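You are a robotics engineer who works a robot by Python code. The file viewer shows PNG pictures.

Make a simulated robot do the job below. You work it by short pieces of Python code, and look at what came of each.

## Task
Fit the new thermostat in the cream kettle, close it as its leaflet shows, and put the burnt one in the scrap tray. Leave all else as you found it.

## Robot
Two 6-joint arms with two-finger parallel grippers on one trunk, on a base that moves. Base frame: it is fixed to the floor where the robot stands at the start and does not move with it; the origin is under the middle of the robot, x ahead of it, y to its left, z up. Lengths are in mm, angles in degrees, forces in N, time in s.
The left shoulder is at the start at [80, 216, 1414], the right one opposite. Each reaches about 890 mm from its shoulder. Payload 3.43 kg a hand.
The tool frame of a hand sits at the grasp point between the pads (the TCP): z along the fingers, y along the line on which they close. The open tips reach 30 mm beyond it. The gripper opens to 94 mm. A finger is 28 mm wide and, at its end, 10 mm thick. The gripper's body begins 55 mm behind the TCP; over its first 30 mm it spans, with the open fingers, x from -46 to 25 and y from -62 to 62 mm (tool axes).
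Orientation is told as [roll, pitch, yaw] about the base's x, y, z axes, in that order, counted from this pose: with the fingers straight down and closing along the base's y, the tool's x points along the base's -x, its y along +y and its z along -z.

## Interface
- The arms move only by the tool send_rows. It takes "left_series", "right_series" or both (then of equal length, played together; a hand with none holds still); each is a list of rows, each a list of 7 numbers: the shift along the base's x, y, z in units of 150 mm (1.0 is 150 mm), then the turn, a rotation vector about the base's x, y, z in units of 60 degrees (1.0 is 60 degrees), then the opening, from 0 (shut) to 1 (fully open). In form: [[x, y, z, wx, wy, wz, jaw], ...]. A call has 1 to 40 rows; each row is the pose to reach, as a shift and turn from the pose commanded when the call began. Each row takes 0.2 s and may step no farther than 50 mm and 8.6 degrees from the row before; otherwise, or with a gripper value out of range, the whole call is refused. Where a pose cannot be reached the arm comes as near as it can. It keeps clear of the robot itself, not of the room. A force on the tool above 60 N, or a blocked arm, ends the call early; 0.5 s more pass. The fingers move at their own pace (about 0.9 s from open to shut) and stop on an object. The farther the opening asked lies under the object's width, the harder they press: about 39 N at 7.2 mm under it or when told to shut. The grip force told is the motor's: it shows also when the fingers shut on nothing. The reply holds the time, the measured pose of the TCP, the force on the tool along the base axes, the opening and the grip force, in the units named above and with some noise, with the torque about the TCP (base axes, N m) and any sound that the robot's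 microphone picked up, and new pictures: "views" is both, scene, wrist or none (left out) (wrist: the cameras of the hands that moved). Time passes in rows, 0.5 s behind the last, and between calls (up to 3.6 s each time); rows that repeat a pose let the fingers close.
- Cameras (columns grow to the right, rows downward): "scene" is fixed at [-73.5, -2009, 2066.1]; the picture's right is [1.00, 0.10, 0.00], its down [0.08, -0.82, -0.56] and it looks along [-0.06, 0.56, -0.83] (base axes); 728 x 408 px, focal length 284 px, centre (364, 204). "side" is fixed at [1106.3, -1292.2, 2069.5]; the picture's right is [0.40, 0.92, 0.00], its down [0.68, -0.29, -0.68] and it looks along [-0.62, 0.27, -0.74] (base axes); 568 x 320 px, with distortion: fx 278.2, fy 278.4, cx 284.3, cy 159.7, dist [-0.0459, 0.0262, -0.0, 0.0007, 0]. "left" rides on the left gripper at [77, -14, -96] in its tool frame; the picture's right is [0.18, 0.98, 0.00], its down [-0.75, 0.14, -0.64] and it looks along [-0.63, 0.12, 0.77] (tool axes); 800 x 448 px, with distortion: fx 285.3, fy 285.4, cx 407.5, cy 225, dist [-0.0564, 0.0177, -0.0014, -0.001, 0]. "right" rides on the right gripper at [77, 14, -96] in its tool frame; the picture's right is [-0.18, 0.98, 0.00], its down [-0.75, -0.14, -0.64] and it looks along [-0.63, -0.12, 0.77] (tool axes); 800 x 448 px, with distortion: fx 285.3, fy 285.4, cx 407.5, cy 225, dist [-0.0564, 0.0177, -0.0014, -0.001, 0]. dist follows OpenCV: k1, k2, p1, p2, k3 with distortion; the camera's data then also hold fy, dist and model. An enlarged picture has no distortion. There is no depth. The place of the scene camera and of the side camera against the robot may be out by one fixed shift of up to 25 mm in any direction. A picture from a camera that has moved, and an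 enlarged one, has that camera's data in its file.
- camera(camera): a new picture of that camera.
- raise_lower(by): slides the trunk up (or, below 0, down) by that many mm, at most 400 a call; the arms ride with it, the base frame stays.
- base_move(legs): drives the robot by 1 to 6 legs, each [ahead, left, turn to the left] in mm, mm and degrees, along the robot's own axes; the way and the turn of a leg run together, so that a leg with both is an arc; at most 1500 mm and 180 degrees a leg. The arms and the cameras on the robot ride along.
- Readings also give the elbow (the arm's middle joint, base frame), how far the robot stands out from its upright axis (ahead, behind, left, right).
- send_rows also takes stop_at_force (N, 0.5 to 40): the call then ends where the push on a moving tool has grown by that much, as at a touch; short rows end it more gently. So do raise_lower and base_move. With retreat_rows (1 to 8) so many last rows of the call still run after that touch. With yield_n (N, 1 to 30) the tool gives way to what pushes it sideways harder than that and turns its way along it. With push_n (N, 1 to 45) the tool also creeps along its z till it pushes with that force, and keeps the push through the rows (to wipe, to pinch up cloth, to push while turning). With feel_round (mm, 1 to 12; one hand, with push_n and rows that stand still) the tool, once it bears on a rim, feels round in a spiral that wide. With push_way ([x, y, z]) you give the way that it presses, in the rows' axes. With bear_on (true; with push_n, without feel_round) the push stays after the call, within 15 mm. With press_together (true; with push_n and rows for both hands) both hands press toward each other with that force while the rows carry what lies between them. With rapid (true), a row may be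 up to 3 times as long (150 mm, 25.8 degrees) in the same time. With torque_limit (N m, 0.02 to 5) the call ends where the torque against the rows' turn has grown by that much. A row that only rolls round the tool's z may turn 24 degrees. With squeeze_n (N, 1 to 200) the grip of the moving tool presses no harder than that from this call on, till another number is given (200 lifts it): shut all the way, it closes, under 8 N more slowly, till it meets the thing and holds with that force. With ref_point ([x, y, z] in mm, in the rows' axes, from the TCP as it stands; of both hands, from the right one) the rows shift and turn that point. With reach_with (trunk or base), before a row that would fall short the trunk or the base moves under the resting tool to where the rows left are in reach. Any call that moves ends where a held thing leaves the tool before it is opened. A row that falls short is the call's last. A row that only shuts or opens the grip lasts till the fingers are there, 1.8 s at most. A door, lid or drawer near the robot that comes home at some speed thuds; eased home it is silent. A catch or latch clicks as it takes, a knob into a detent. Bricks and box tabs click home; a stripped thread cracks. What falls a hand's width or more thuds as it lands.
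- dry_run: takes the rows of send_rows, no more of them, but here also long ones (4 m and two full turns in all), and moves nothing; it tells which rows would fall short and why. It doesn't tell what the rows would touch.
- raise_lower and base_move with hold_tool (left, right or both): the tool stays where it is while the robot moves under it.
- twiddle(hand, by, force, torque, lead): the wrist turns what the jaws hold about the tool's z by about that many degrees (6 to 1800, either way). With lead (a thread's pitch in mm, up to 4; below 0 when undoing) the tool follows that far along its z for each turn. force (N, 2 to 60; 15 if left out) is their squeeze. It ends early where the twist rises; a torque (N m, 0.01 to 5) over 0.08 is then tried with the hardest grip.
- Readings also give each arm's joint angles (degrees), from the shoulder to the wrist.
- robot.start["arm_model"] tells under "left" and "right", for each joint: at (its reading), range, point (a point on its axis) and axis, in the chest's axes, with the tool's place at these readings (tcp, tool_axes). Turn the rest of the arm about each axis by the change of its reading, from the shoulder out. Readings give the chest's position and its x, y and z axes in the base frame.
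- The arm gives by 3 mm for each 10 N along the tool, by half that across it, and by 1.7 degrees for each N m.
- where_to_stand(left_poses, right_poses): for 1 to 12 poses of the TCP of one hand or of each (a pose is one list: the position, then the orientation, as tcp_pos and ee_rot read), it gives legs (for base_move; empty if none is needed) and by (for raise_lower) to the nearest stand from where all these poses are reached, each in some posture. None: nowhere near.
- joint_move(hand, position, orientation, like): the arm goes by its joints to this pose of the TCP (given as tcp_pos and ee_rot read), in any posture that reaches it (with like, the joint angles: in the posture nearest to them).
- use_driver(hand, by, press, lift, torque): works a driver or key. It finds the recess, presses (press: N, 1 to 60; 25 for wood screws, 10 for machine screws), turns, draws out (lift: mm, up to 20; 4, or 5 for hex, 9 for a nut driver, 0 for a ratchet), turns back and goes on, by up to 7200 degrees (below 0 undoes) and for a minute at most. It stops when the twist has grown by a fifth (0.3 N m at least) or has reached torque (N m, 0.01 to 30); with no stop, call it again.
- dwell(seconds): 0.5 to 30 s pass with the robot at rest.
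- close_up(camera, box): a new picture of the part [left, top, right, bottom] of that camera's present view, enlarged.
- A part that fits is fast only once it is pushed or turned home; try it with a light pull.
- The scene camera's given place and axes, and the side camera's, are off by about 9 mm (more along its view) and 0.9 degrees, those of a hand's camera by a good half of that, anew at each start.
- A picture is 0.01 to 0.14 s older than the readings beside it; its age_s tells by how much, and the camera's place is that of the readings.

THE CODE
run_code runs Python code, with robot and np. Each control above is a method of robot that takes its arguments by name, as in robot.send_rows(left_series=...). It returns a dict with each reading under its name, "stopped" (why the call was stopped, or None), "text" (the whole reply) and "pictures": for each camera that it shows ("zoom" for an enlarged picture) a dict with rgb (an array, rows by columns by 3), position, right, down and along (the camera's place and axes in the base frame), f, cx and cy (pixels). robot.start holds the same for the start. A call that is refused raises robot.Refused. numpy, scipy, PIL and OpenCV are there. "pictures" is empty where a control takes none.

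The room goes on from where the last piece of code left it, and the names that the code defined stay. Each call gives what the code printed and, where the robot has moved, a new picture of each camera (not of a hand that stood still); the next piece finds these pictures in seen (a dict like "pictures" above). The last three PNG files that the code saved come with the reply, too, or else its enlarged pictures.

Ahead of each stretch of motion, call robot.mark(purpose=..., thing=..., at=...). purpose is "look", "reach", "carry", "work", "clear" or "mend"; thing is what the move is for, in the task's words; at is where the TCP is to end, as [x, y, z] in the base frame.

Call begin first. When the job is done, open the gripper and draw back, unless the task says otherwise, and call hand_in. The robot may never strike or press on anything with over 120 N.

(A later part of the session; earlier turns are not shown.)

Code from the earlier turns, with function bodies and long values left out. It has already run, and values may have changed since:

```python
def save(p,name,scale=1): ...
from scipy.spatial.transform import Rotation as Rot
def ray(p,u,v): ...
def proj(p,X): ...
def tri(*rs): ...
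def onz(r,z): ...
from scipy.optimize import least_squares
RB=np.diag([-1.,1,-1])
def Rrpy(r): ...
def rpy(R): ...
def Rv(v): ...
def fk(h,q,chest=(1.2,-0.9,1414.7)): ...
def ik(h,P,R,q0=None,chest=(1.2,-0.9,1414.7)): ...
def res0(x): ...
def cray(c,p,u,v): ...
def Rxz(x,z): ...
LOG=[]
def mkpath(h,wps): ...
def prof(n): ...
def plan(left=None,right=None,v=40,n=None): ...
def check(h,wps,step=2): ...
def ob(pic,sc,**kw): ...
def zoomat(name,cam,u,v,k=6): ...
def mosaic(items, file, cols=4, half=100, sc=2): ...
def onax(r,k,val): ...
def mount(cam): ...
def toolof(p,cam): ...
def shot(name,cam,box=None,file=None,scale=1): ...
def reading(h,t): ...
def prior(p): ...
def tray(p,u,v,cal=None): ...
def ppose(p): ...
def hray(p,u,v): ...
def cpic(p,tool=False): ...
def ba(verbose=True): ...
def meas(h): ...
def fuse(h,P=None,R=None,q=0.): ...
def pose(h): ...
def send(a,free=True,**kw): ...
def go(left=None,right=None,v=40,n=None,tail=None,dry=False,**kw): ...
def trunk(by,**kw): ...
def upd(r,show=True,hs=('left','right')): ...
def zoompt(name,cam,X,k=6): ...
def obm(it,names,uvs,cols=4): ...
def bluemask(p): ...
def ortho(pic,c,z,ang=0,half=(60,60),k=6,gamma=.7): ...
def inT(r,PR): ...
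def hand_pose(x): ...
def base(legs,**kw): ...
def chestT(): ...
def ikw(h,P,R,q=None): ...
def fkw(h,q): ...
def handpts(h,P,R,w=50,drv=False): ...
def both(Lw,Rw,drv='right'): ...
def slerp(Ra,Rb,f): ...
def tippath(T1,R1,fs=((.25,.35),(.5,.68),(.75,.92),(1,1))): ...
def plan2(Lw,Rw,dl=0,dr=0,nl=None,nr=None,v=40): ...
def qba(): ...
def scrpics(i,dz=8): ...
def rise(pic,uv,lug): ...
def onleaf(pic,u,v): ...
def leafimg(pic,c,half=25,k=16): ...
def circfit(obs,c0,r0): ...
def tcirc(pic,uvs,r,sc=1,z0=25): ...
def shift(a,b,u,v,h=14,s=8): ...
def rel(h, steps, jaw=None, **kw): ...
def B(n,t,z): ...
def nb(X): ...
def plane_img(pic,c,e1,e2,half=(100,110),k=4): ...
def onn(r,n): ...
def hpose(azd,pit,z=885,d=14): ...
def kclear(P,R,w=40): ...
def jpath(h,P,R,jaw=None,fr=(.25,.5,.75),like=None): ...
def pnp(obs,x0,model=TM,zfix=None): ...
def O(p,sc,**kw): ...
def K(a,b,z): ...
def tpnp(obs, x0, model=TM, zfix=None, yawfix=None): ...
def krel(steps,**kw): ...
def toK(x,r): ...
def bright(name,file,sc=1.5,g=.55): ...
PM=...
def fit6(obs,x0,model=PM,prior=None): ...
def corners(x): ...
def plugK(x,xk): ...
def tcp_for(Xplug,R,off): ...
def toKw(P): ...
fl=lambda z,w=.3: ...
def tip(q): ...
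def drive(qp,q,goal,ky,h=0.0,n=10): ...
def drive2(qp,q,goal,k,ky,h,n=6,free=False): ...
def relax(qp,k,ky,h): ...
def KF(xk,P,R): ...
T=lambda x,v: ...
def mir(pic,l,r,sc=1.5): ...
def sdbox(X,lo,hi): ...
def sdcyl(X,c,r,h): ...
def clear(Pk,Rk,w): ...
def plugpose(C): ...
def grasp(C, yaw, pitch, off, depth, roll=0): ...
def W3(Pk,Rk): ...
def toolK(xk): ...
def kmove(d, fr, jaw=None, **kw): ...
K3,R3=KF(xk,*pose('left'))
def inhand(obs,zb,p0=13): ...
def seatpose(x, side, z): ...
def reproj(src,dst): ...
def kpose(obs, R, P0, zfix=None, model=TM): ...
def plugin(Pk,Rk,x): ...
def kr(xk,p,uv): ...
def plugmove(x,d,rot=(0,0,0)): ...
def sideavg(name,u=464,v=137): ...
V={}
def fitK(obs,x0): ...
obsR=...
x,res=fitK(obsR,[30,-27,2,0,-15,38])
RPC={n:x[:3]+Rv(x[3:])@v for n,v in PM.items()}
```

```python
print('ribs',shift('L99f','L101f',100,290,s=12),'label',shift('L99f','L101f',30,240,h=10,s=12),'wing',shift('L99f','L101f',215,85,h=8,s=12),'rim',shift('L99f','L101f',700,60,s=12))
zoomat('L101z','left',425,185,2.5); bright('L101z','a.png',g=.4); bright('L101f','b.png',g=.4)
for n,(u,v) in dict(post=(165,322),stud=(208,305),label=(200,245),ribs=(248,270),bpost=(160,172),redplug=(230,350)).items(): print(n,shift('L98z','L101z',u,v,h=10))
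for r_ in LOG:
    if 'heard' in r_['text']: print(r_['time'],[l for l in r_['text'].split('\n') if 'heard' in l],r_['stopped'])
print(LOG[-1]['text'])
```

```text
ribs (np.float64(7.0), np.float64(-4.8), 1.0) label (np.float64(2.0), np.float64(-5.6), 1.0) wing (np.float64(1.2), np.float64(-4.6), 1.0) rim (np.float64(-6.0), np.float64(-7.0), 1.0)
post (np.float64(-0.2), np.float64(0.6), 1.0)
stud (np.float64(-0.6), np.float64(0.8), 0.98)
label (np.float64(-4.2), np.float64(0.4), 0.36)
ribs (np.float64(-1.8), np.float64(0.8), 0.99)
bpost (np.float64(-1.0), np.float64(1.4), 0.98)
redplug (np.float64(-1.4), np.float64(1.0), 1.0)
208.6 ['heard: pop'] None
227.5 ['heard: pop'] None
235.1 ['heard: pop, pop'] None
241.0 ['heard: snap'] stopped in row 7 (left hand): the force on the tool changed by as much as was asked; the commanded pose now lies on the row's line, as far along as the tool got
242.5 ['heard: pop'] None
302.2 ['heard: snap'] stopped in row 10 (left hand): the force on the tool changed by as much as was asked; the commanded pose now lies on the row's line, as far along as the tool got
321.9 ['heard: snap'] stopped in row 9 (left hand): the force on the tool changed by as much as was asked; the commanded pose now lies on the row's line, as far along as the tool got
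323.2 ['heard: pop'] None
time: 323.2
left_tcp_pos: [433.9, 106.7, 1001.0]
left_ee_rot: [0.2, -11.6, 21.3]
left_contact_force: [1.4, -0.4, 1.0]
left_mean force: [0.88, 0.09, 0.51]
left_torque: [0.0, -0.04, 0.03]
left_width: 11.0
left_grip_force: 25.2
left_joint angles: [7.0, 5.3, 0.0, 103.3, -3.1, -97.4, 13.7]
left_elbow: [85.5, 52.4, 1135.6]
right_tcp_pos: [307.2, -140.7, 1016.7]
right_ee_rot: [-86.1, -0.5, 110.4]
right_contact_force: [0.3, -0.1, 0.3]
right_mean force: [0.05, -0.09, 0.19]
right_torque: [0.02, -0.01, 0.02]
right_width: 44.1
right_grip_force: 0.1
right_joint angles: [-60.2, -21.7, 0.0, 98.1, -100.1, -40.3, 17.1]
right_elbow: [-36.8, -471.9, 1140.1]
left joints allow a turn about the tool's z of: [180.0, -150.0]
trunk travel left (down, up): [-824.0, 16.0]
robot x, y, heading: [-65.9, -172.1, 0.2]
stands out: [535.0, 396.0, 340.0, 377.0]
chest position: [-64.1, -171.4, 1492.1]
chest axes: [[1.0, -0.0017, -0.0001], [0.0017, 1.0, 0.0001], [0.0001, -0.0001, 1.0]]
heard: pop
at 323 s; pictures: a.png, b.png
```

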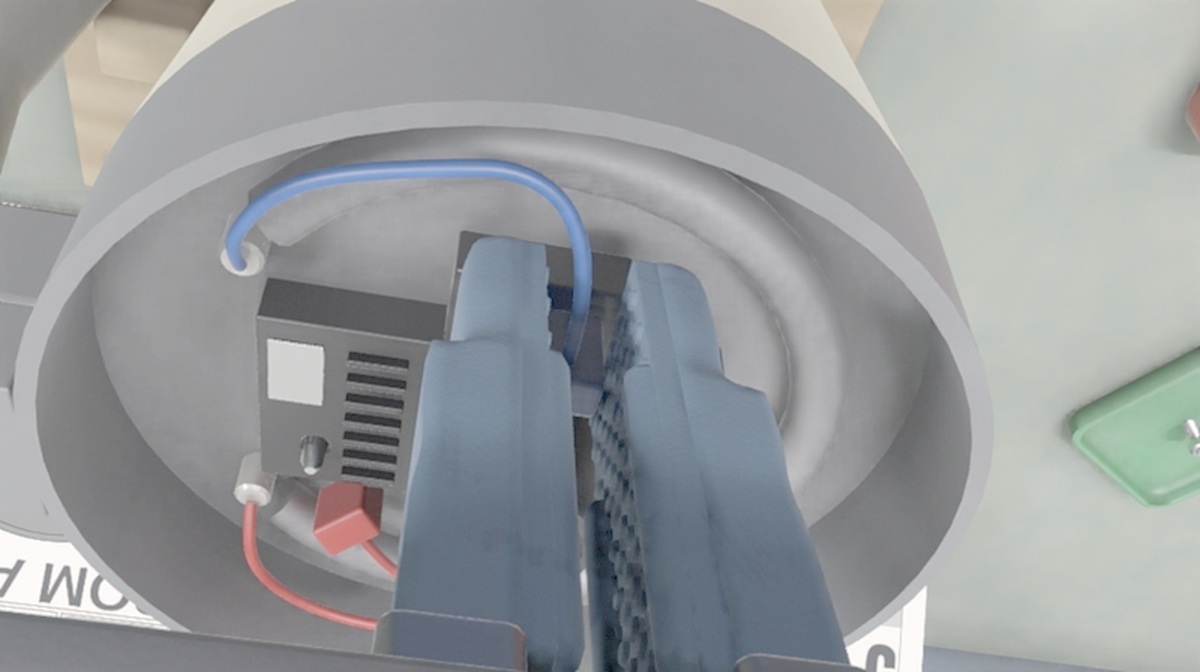

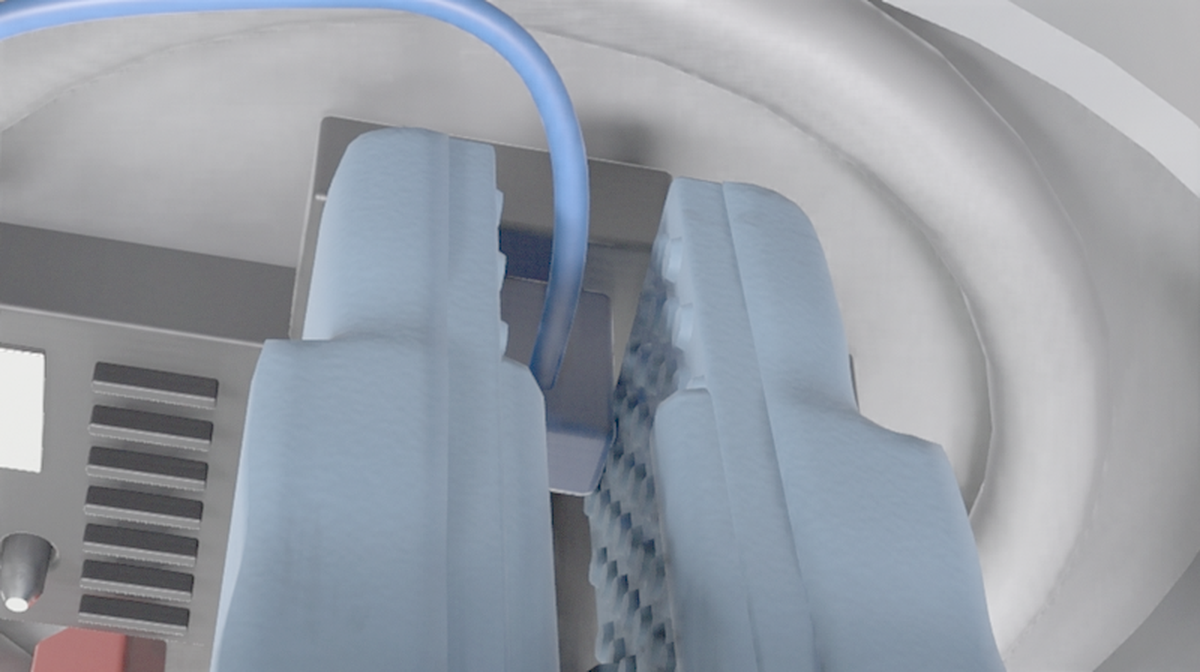

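```python
robot.mark(purpose='mend',thing='blue plug',at=[435,106.2,999.3])
r=krel([(0,0,z) for z in (1.5,4,6.5,8,8.5)],free=False)
zoomat('L102f','left',425,185,5); bright('L102f','a.png',g=.4)
print('vs L97',shift('L97f','L102f',215,45,h=12,s=20),shift('L97f','L102f',437,80,h=12,s=20))
r=krel([(0,0,-z) for z in (.8,1.8,3,4.2,5.4,6.5,7.5,8.3,9)],stop_at_force=4,free=False)
zoomat('L103f','left',425,185,5); bright('L103f','b.png',g=.4)
print('vs L99',shift('L99f','L103f',215,85,h=8,s=30))
```

```text
t 324.5 stopped None chest [-64.0, -171.3, 1492.1]
  left [433.3, 106.7, 1008.2] [0.2, -11.5, 21.3] F [0.0, -0.7, -0.9] T [-0.02, 0.04, 0.05] w 11.0 g 25.4 q [6.9, 5.6, 0.0, 104.4, -3.1, -98.8, 13.7]
  est left [ 435.08  106.17 1010.25] [  0.34 -11.57  21.23] meas [ 434.76  106.54 1007.95]
vs L97 (np.float64(12.8), np.float64(-0.4), 1.0) (np.float64(10.4), np.float64(-0.2), 1.0)
t 326.5 stopped None chest [-64.1, -171.5, 1492.1]
  left [433.7, 107.7, 999.5] [0.2, -11.6, 21.3] F [0.5, -1.9, 0.1] T [0.0, -0.01, -0.02] w 11.0 g 24.8 q [7.1, 5.3, 0.0, 103.2, -3.0, -97.3, 13.6]
  * heard: snap
  est left [ 435.08  106.17 1001.25] [  0.34 -11.57  21.23] meas [434.3  107.2  999.74]
vs L99 (np.float64(-0.6), np.float64(-5.0), 1.0)
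at 327 s; pictures: scene, side, a.png, b.png
```

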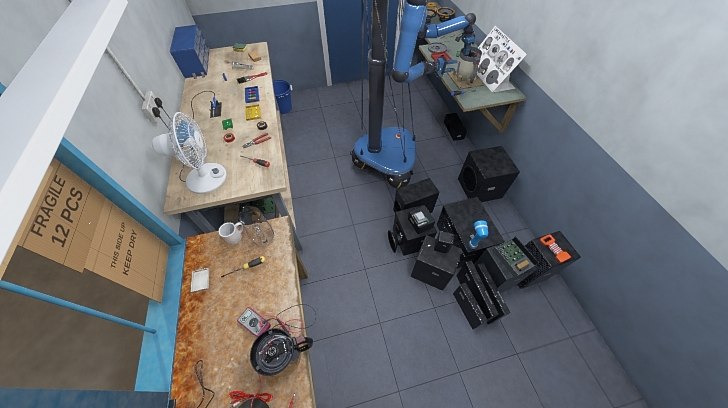

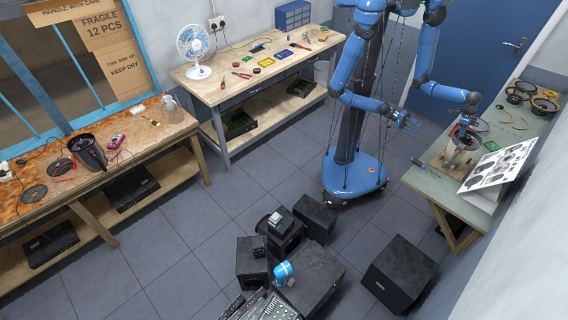

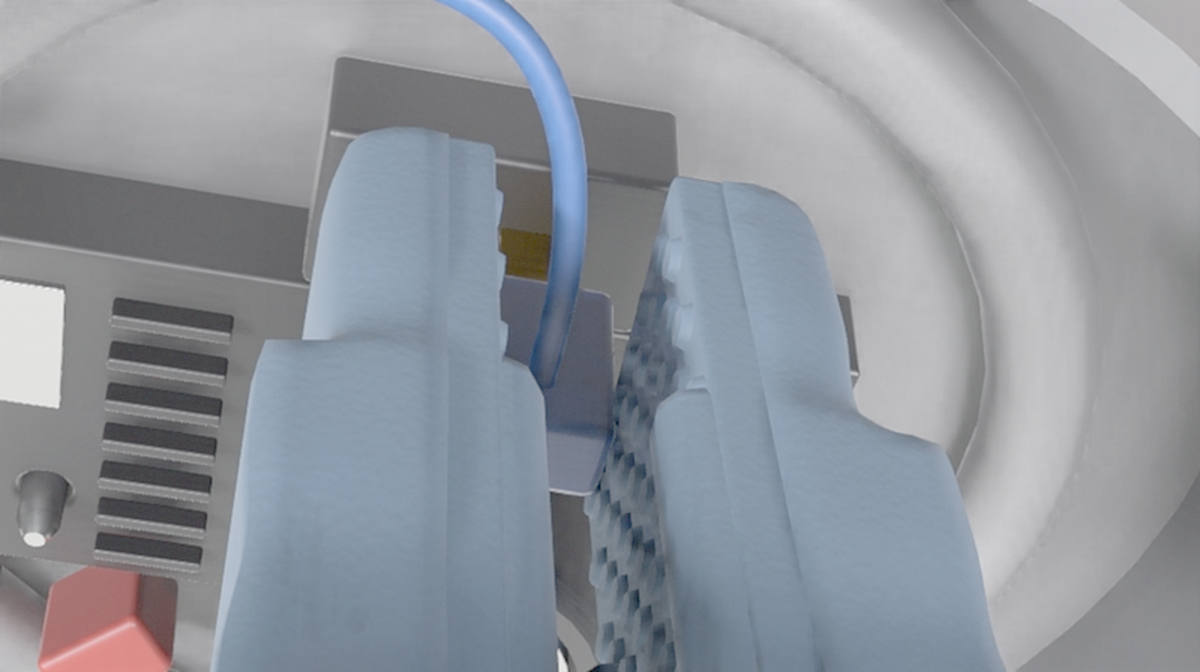

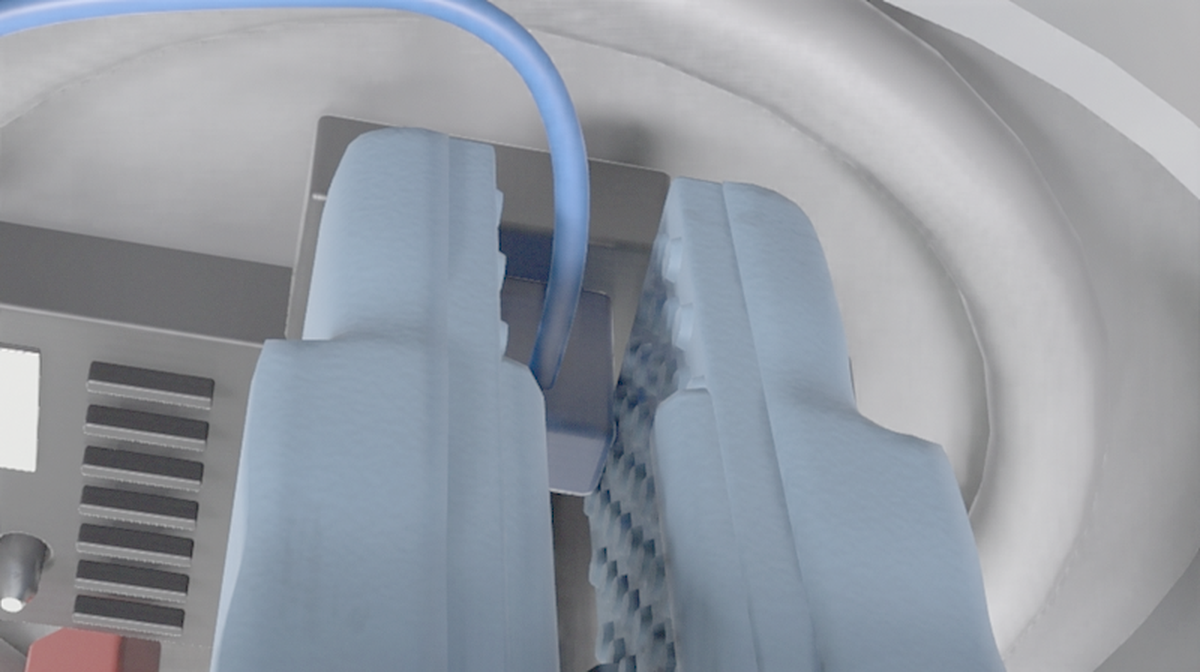

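```python
robot.mark(purpose='work',thing='blue plug',at=[435,106.2,999.3])
r=krel([(0,-.3,-1),(0,-.3,-2),(0,-.3,-2.8),(0,-.3,-2.8),(0,-.3,-2.8)],free=False)
zoomat('L104f','left',425,185,5); bright('L104f','b.png',g=.4)
print('vs L99',shift('L99f','L104f',215,85,h=8,s=30),'plug',shift('L99f','L104f',402,197,h=8),shift('L99f','L104f',388,326,h=8))
```

```text
t 327.6 stopped None chest [-64.8, -171.4, 1492.2]
  left [434.7, 106.9, 1000.0] [0.3, -11.7, 21.3] F [0.6, -0.6, 4.9] T [0.01, 0.03, 0.01] w 11.0 g 24.8 q [7.0, 5.3, 0.0, 103.0, -3.1, -97.1, 13.7]
  * left_mean force: [-0.17, -0.47, 5.4]
  * right_mean force: [-0.23, 0.31, -0.06]
  est left [435.19 105.89 998.45] [  0.34 -11.57  21.23] meas [434.59 106.21 999.27]
vs L99 (np.float64(0.2), np.float64(-0.4), 1.0) plug (np.float64(2.2), np.float64(1.4), 0.8) (np.float64(0.0), np.float64(0.0), 1.0)
at 328 s; pictures: scene, side, b.png
```

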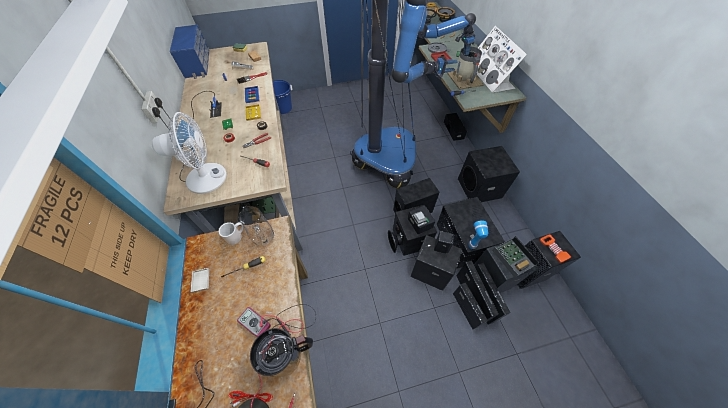

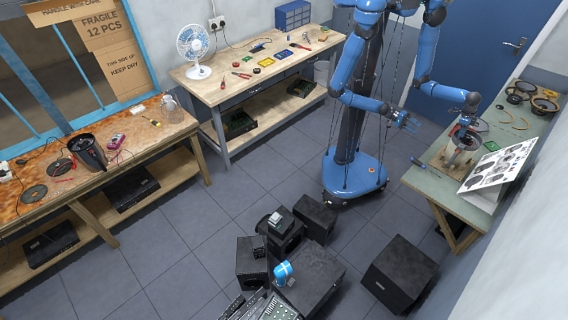

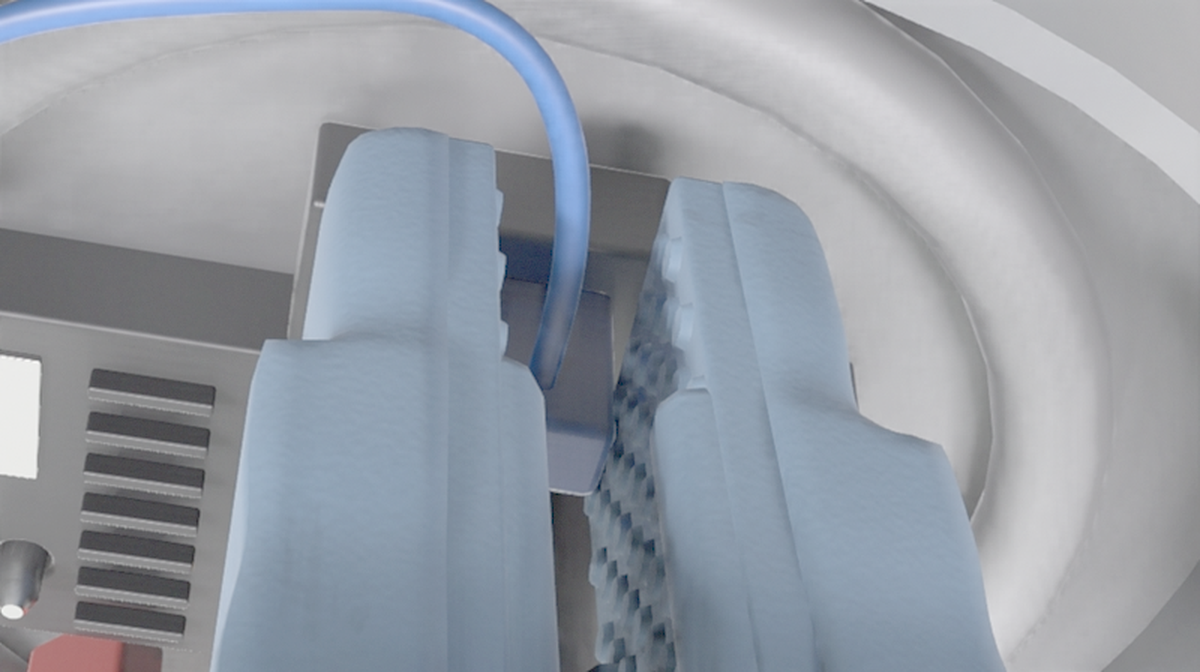

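```python
r=krel([(0,0,1),(0,0,1.8),(0,0,2.3),(0,0,2.3),(0,0,2.3),(0,0,2.3)],free=False)
zoomat('L105f','left',425,185,5); bright('L105f','b.png',g=.4)
print('vs L99',shift('L99f','L105f',215,85,h=8,s=30),'plug',shift('L99f','L105f',388,326,h=8))
```

```text
t 328.9 stopped None chest [-64.1, -171.2, 1492.1]
  left [434.7, 107.0, 1000.0] [0.3, -11.6, 21.3] F [0.8, 0.3, 0.8] T [0.03, -0.03, 0.04] w 11.0 g 25.0 q [7.0, 5.3, 0.0, 103.1, -3.1, -97.2, 13.7]
  * left_mean force: [-0.02, -0.23, 1.16]
  * right_mean force: [0.04, 0.16, -0.25]
  est left [ 435.19  105.89 1000.75] [  0.34 -11.57  21.23] meas [434.65 106.24 999.26]
vs L99 (np.float64(0.2), np.float64(-0.2), 1.0) plug (np.float64(-0.2), np.float64(0.4), 0.98)
at 329 s; pictures: scene, side, b.png
```

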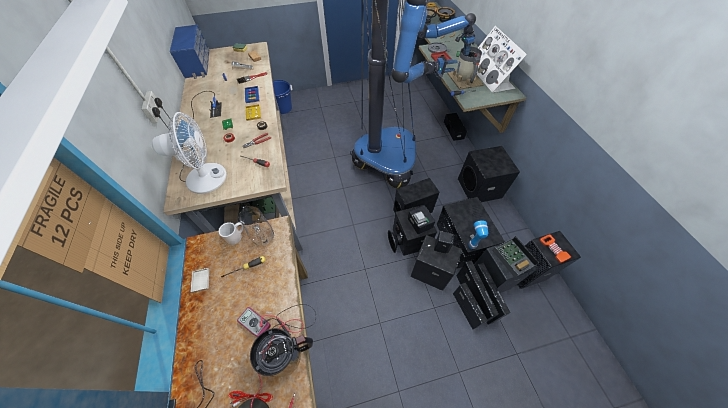

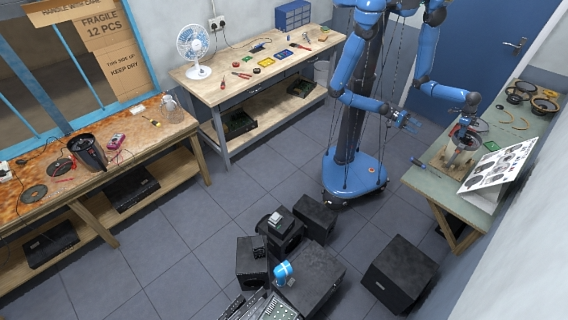

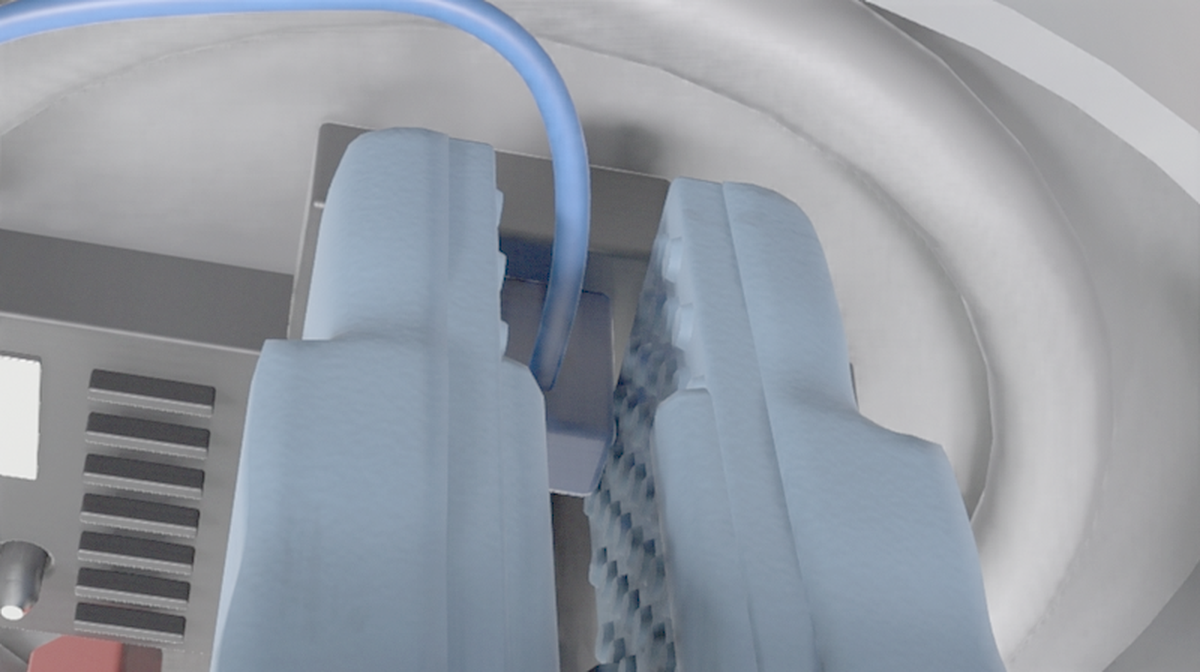

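```python
r=krel([(0,0,.4),(0,0,.8),(0,0,.8),(0,0,.8),(0,0,.8)],free=False)
zoomat('L106f','left',425,185,5); bright('L106f','b.png',g=.4)
print('vs L99',shift('L99f','L106f',215,85,h=8,s=30),'plug',shift('L99f','L106f',388,326,h=8))
```

```text
t 330.0 stopped None chest [-63.8, -171.4, 1492.1]
  left [433.4, 107.8, 999.0] [0.3, -11.4, 21.1] F [0.1, -0.9, -2.0] T [-0.05, -0.04, -0.09] w 11.0 g 25.1 q [7.2, 5.4, 0.0, 103.1, -3.0, -97.3, 13.4]
  * left_mean force: [-0.17, -1.24, -1.99]
  * right_mean force: [0.04, -0.05, -0.07]
  est left [ 435.19  105.89 1001.55] [  0.34 -11.57  21.23] meas [434.01 107.5  999.07]
vs L99 (np.float64(0.2), np.float64(-0.6), 1.0) plug (np.float64(0.0), np.float64(0.2), 0.99)
at 330 s; pictures: scene, side, b.png
```

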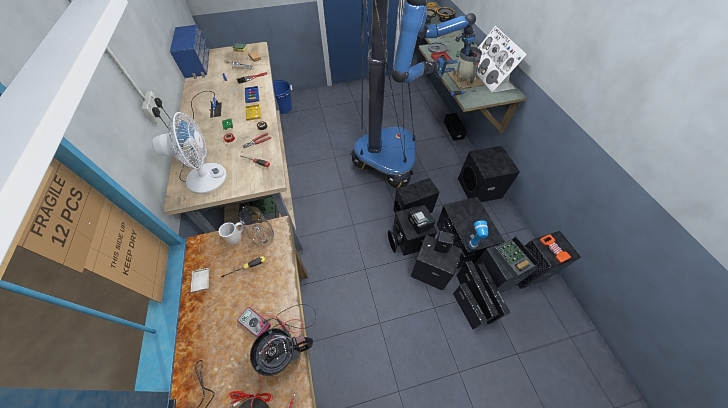

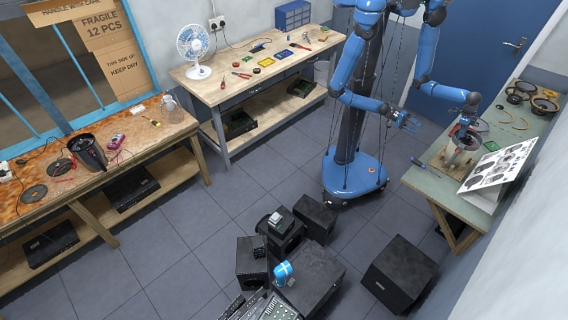

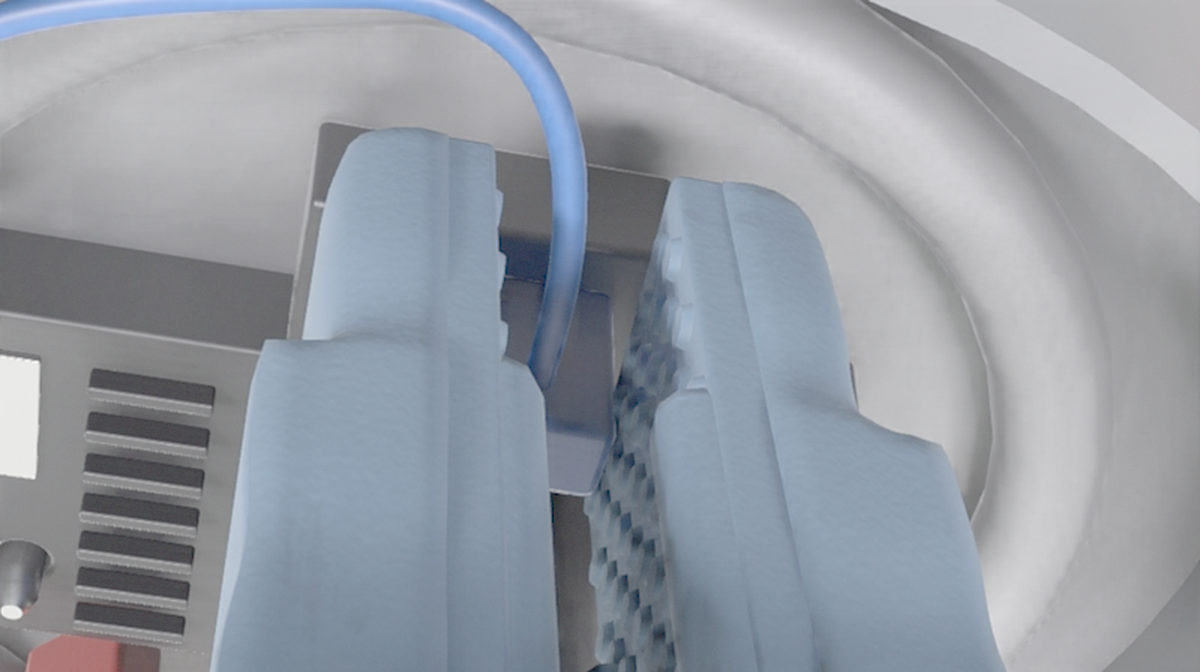

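```python
for yaw,pitch,off,dep in [(28,0,7.5,5.8),(26,-3,8,5.8),(26,-5,8.5,5.6)]:
    Pk,Rk,wd=grasp(RPC,yaw,pitch,off,dep); p,Rp=plugpose(RPC); xx=np.r_[Rk.T@(p-Pk),np.degrees(Rot.from_matrix(RB.T@Rk.T@Rp).as_rotvec())]
    print('red',yaw,pitch,off,Pk,round(wd,1),clear(Pk,Rk,17.5),xx,ikw('left',*W3(Pk,Rk)))
    xx=np.array([off-15.2*np.sin(np.radians(15+pitch)),0,39,0,-15-pitch,0])
    for z_ in (22,9.6):
        Ps,Rs=seatpose(xx,1,z_); print('   seat',Ps,clear(Ps,Rs,18),ikw('left',*W3(Ps,Rs)))
```

```text
red 28 0 7.5 [ 33.01 -23.31  40.97] 12.8 {'boss': 2.3, 'body': 1.4, 'ribs': 0.4, 'tab': 4.1, 'stud': 11.0, 'post': 2.0, 'wall': 8.9, 'low': 11.0} [  3.35  -2.25  38.56 -12.03 -14.98   9.82] (array([   7.5,   23.8,    0. ,   77.2,    0. , -101. ,   42.2]), 0.0)
   seat [42.44  3.9  58.75] {'boss': 6.5, 'body': 19.2, 'ribs': 23.5, 'tab': 14.3, 'stud': 26.8, 'post': 34.1, 'wall': 17.9, 'low': 26.1} (array([  11.8,   34.3,    0. ,   61.9,    2.7, -110.9,   10.6]), 0.0)
   seat [42.44  3.9  46.35] {'boss': 6.3, 'body': 7.2, 'ribs': 12.4, 'tab': 5.9, 'stud': 20.3, 'post': 28.3, 'wall': 15.0, 'low': 13.7} (array([  11.8,   34.3,    0. ,   59.5,    2.7, -108.6,   10.5]), 0.0)
red 26 -3 8 [ 32.4  -23.87  41.36] 13.0 {'boss': 2.2, 'body': 1.1, 'ribs': 1.3, 'tab': 4.7, 'stud': 11.9, 'post': 1.7, 'wall': 8.2, 'low': 10.7} [  4.51  -2.13  38.76 -11.45 -12.22  12.09] (array([  6.6,  22.3,   0. ,  79.5,  -2. , -99.5,  40.8]), 0.0)
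   seat [41.74  3.9  59.14] {'boss': 7.0, 'body': 19.7, 'ribs': 23.1, 'tab': 14.3, 'stud': 26.5, 'post': 34.3, 'wall': 17.5, 'low': 26.9} (array([  11.6,   32.1,    0. ,   66.2,    2.2, -110. ,   10.7]), 0.0)
   seat [41.74  3.9  46.74] {'boss': 6.9, 'body': 7.6, 'ribs': 12.2, 'tab': 5.9, 'stud': 20.5, 'post': 28.3, 'wall': 15.1, 'low': 14.5} (array([  11.6,   32. ,    0. ,   64. ,    2.2, -107.8,   10.6]), 0.0)
red 26 -5 8.5 [ 32.05 -24.02  41.82] 12.9 {'boss': 2.2, 'body': 1.1, 'ribs': 1.9, 'tab': 4.6, 'stud': 12.3, 'post': 1.7, 'wall': 7.9, 'low': 10.7} [  5.52  -2.15  39.07 -11.23 -10.24  12.28] (array([  6. ,  21.4,   0. ,  81. ,  -3.4, -98.6,  41.1]), 0.0)
   seat [41.44  3.9  59.39] {'boss': 7.6, 'body': 20.0, 'ribs': 22.9, 'tab': 14.4, 'stud': 26.5, 'post': 34.3, 'wall': 17.0, 'low': 27.4} (array([  11.5,   30.7,    0. ,   68.8,    1.9, -109.3,   10.7]), 0.0)
   seat [41.44  3.9  46.99] {'boss': 7.5, 'body': 7.8, 'ribs': 12.2, 'tab': 5.9, 'stud': 20.7, 'post': 28.3, 'wall': 15.1, 'low': 15.0} (array([  11.5,   30.6,    0. ,   66.7,    1.9, -107.1,   10.7]), 0.0)
at 330 s; pictures: none, as the robot has not moved
```

```python
robot.mark(purpose='clear',thing='blue plug',at=(pose('left')[0]+[0,0,22]).tolist())
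r=krel([(0,-.3,-.6,0),(0,-.3,-.6,.185)],free=False); fuse('left',*pose('left'),1)
Pk,Rk,wd=grasp(RPC,27,-2,7.8,5.8); PkR,RkR=Pk,Rk; Pg,Rg=W3(Pk,Rk); P,R=pose('left')
robot.mark(purpose='reach',thing='red plug',at=Pg.tolist())
wp=[(P+[0,0,10],R,.19),(P+[0,0,22],R,.19),(K3(-8,-10,76),slerp(R,Rg,.45),.19),(Pg+[0,0,31],Rg,.19),(Pg+[0,0,20],Rg,.19)]
t=robot.dry_run(**plan(left=wp))['text']; print(t)
if t.startswith('every') and 'heard' not in r['text']:
    r=go(left=wp,n=14)
    zoomat('L107z','left',450,130,2.5); bright('L107z','a.png',g=.45)
    zoomat('L107f','left',425,160,5); bright('L107f','b.png',g=.45)
    sideavg('S107',468,138)
```

```text
t 330.9 stopped None chest [-63.8, -171.0, 1492.1]
  left [433.9, 108.1, 998.8] [0.3, -11.4, 21.1] F [0.8, -0.2, 0.3] T [0.0, -0.01, 0.01] w 17.2 g 0.2 q [7.2, 5.4, 0.0, 103.0, -3.0, -97.2, 13.4]
  est left [ 435.31  105.62 1000.95] [  0.34 -11.57  21.23] meas [434.49 107.76 998.91]
every row is in reach
t 334.0 stopped None chest [-64.0, -171.1, 1492.1]
  left [512.0, 108.0, 1014.2] [-0.2, -2.0, 48.5] F [-0.2, 0.8, 0.6] T [-0.02, 0.0, -0.02] w 17.2 g 0.1 q [6.8, 23.1, 0.0, 81.8, -1.2, -103.2, 41.6]
  est left [ 511.04  107.59 1014.59] [-0.14 -2.   48.62] meas [ 511.19  107.38 1014.38]
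at 334 s; pictures: scene, left, side, a.png, b.png, c.png
```

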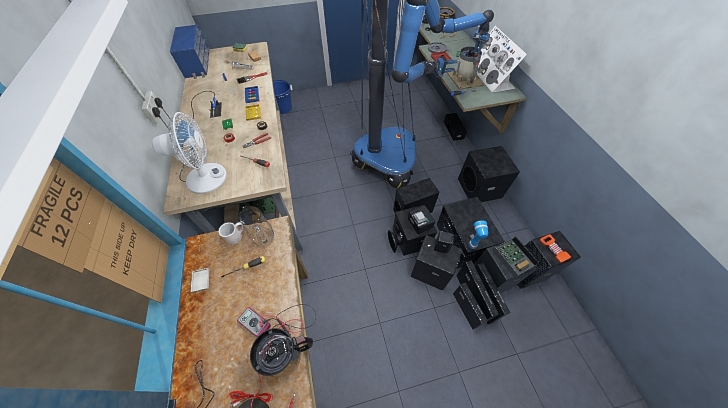

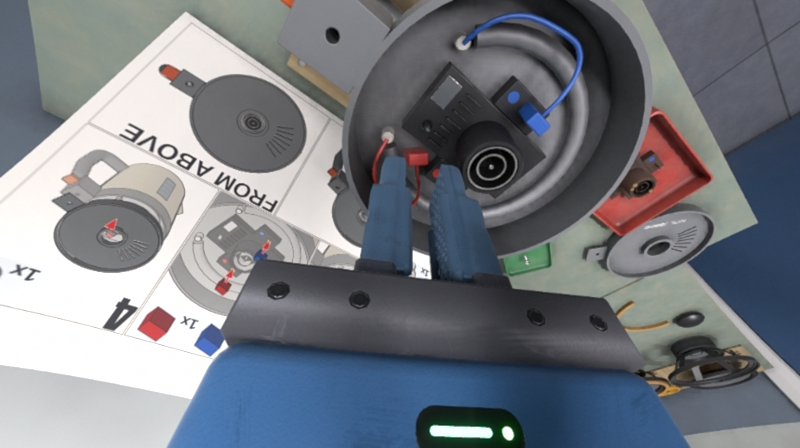

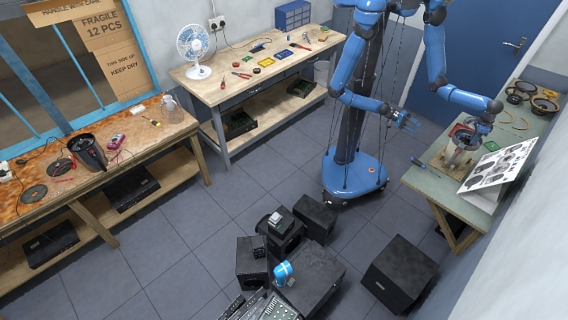

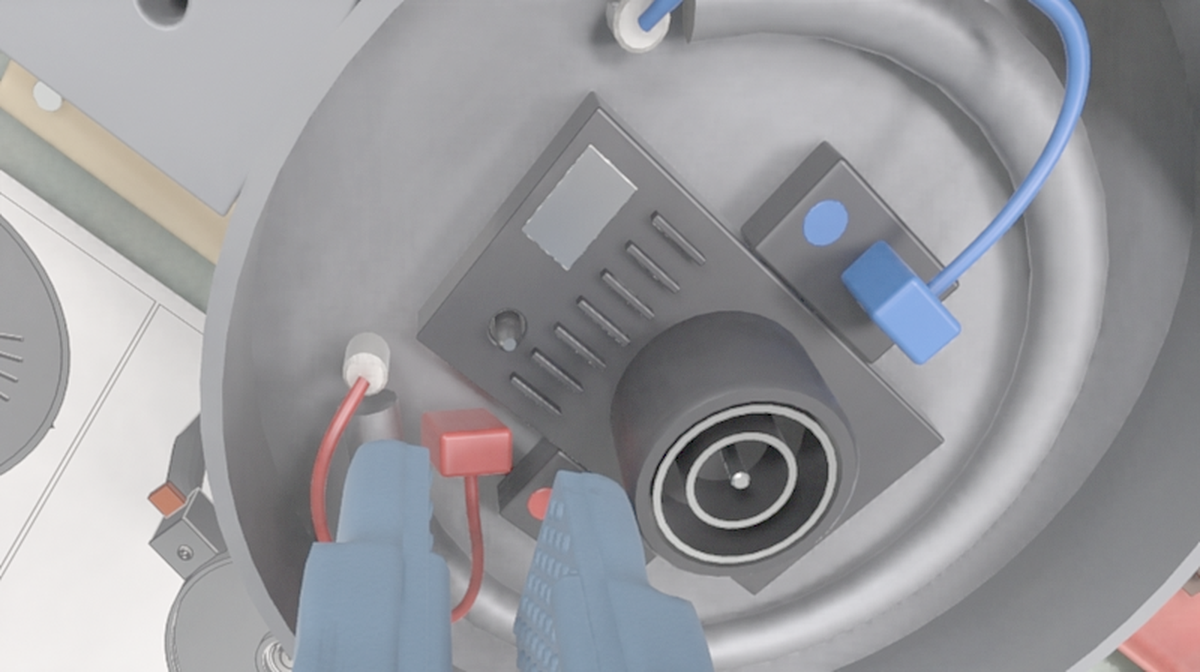

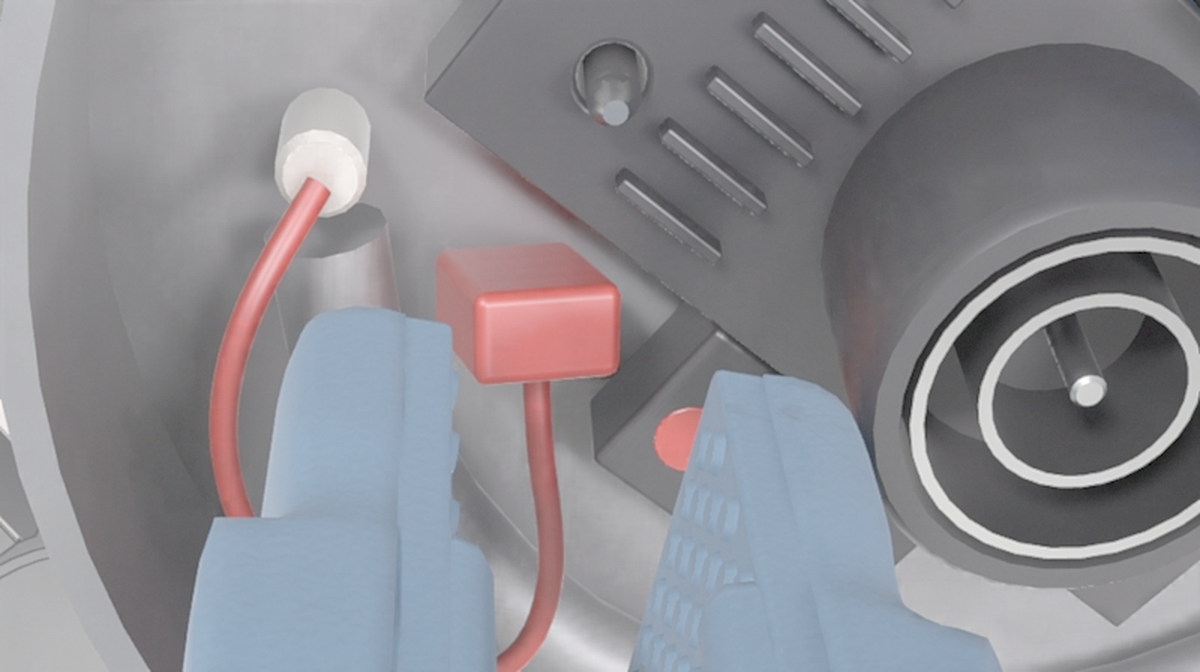

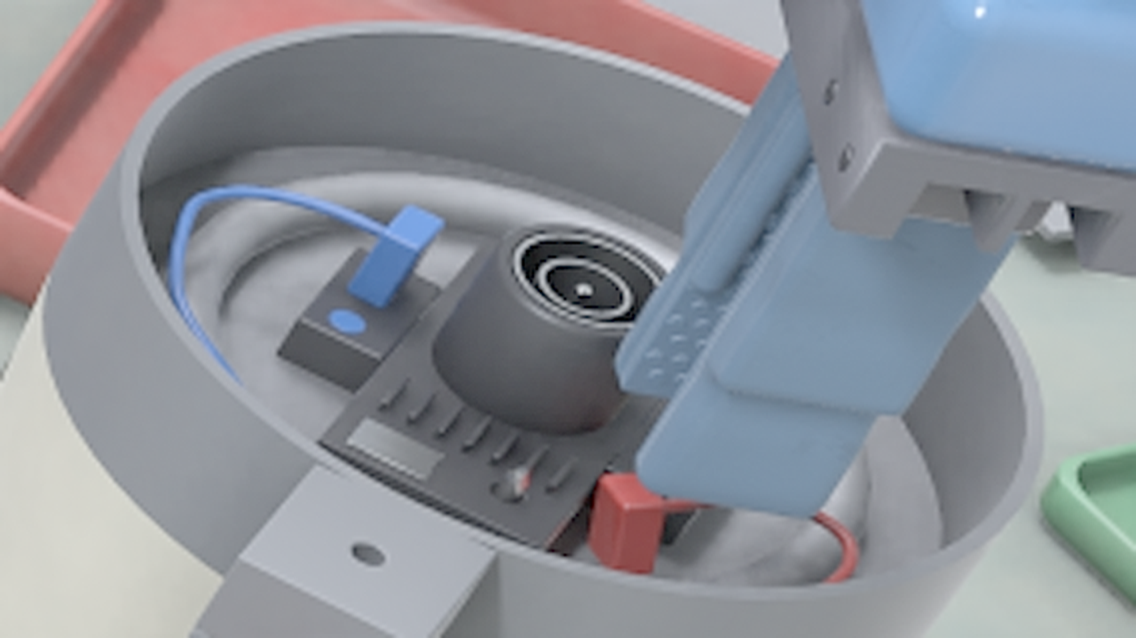

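```python
obs=O('L107z',1.5,pin=(741,481),tc1=(944,440),tc6=(754,594),tc4=(599,106),tc5=(416,337),tc3=(841,157),tb3=(826,140))+O('L107f',1.5,tr3=(594,459),s2=(616,113))
Pk,Rk,res=kpose(obs,pose('left')[1],[32,-23,61]); print(Pk,res,rpy(R3()@RB.T@Rk)); V['L107f']=V['L107z']=(Pk,Rk)
obsR2=obsR+O('L107f',1.5,tfl=(477,297),tfr=(619,285),tkl=(477,386),tkr=(619,377),bfl=(437,250),bfr=(565,241))
x,res=fitK(obsR2,[30,-27,2,0,-15,38]); print(x,res); RPC={n:x[:3]+Rv(x[3:])@v for n,v in PM.items()}; print(RPC)
PkR,RkR,wd=grasp(RPC,27,-2,7.8,5.8); print(PkR,PkR-Pk,clear(PkR,Rk,17.2))
print('blue seated',fitK(O('L107z',1.5,tfl=(913,277),tfr=(963,327),tkl=(870,315),tkr=(921,367),bfl=(882,239),bkl=(839,277)),[-29,4,9.6,0,0,0]))
for uv in ((620,182),(718,258)):
    o_,d_=tray('L107f',uv[0]/1.5,uv[1]/1.5); print('rib',onax((Pk+Rk@o_,Rk@d_),2,11))
```

```text
[ 31.2  -23.25  60.5 ] [0.15 0.22 0.2  0.21 0.27 0.44 0.27 0.11 0.22] [-0.14 -2.   49.3 ]
[ 31.13 -27.     2.2   -8.22 -17.15  37.43] [0.3  0.43 0.42 0.43 0.26 0.05 0.28 0.18 0.35 0.14 0.33 0.3  0.37 0.25 0.21 0.25]
{'tfl': array([ 26.95, -32.75,  17.07]), 'tfr': array([ 20.67, -24.18,  14.62]), 'tkl': array([ 31.92, -28.68,  18.58]), 'tkr': array([ 25.64, -20.11,  16.13]), 'bfl': array([ 31.78, -33.32,   2.67]), 'bfr': array([ 25.51, -24.76,   0.22]), 'bkl': array([ 36.76, -29.25,   4.18]), 'bkr': array([ 30.48, -20.68,   1.73])}
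[ 32.72 -23.74  41.06] [  1.52  -0.49 -19.45] {'boss': 2.7, 'body': 0.9, 'ribs': 0.6, 'tab': 4.7, 'stud': 11.3, 'post': 1.6, 'wall': 8.5, 'low': 10.5}
blue seated (array([-29.02,   3.52,  11.78,   3.04,   0.26,   0.27]), array([0.15, 0.25, 0.08, 0.13, 0.28, 0.25]))
rib [ 15.35 -28.55  11.  ]
rib [ 15.33 -18.55  11.  ]
at 334 s; pictures: none, as the robot has not moved
```

```python
r=kmove((1.5,-.5,-19.2),[(.6,.06),(1,.18),(1,.36),(1,.55),(1,.72),(1,.86),(1,.95),(1,1)],stop_at_force=2.5)
zoomat('L108f','left',425,160,5); bright('L108f','a.png',g=.45)
if not r['stopped']:
    r=rel('left',[(0,0,0,0)],squeeze_n=30)
    zoomat('L109f','left',425,160,5); bright('L109f','b.png',g=.4)
    zoomat('L109z','left',450,140,2.5); bright('L109z','c.png',g=.45)
```

```text
t 336.4 stopped stopped in row 8 (left hand): the force on the tool changed by as much as was asked; the commanded pose now lies on the row's line, as far along as the tool got chest [-64.1, -171.3, 1492.1]
  left [512.3, 108.1, 995.7] [-0.4, -2.1, 48.6] F [-0.4, 0.0, 1.4] T [0.01, -0.01, -0.01] w 17.2 g 0.1 q [6.8, 23.0, 0.0, 78.5, -1.1, -99.8, 41.6]
  * stopped in row 8 (left hand): the force on the tool changed by as much as was asked; the commanded pose now lies on the row's line, as far along as the tool got
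  est left [513.18 107.82 995.96] [-0.38 -2.08 48.55] meas [513.18 107.82 995.96]
at 336 s; pictures: scene, left, side, a.png
```

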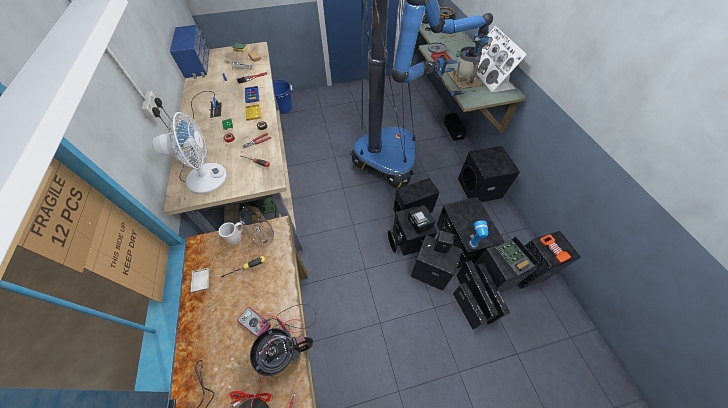

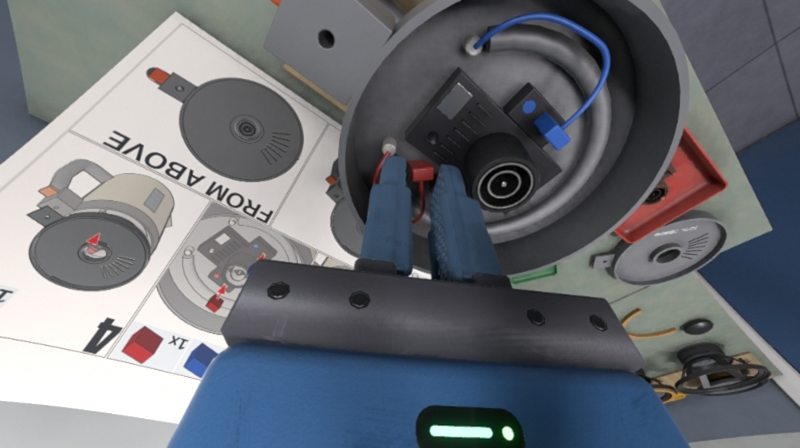

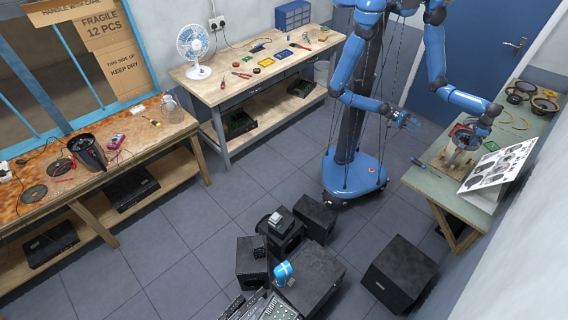

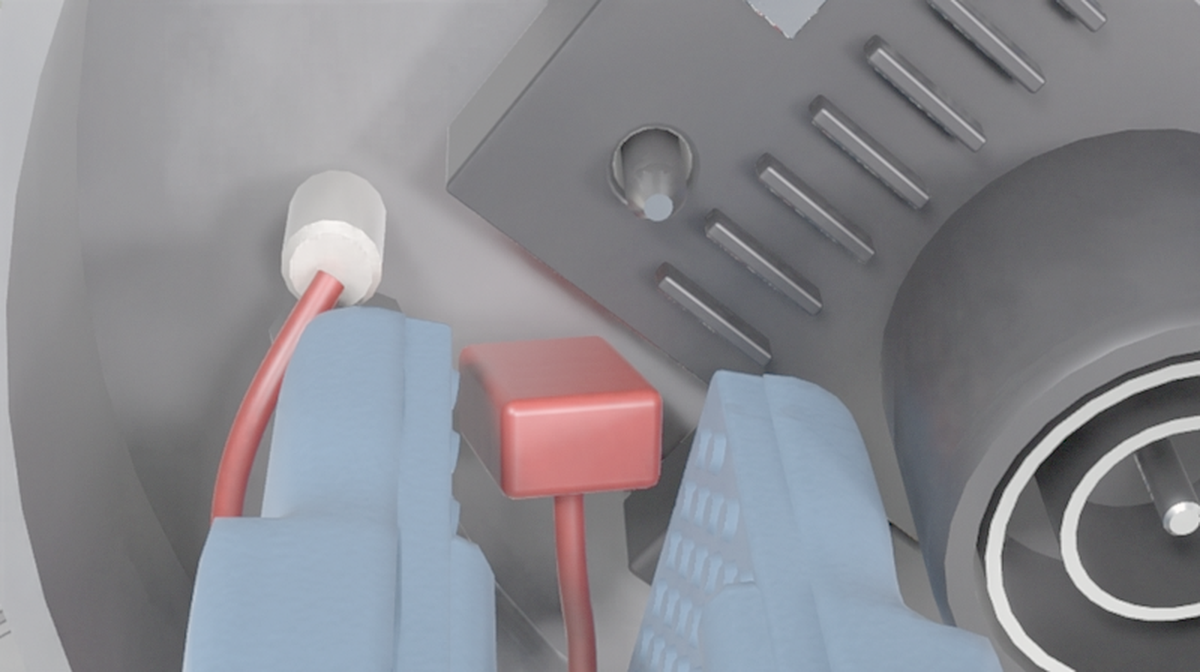

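```python
r=rel('left',[(0,0,0,0)],squeeze_n=30)
zoomat('L109f','left',425,160,5); bright('L109f','b.png',g=.4)
zoomat('L109z','left',450,140,2.5); bright('L109z','c.png',g=.45)
```

```text
t 337.4 stopped None chest [-64.2, -171.2, 1492.1]
  left [512.3, 108.0, 995.9] [-0.2, -2.0, 48.6] F [-0.3, -0.3, 0.9] T [0.02, 0.02, -0.02] w 10.9 g 27.7 q [6.8, 23.1, 0.0, 78.2, -1.1, -99.7, 41.7]
  * left_mean force: [0.14, 0.19, 0.54]
  * right_mean force: [0.18, -0.02, -0.02]
  est left [512.94 108.   995.87] [-0.3  -2.02 48.57] meas [512.71 108.17 995.78]
at 337 s; pictures: scene, left, side, b.png, c.png
```

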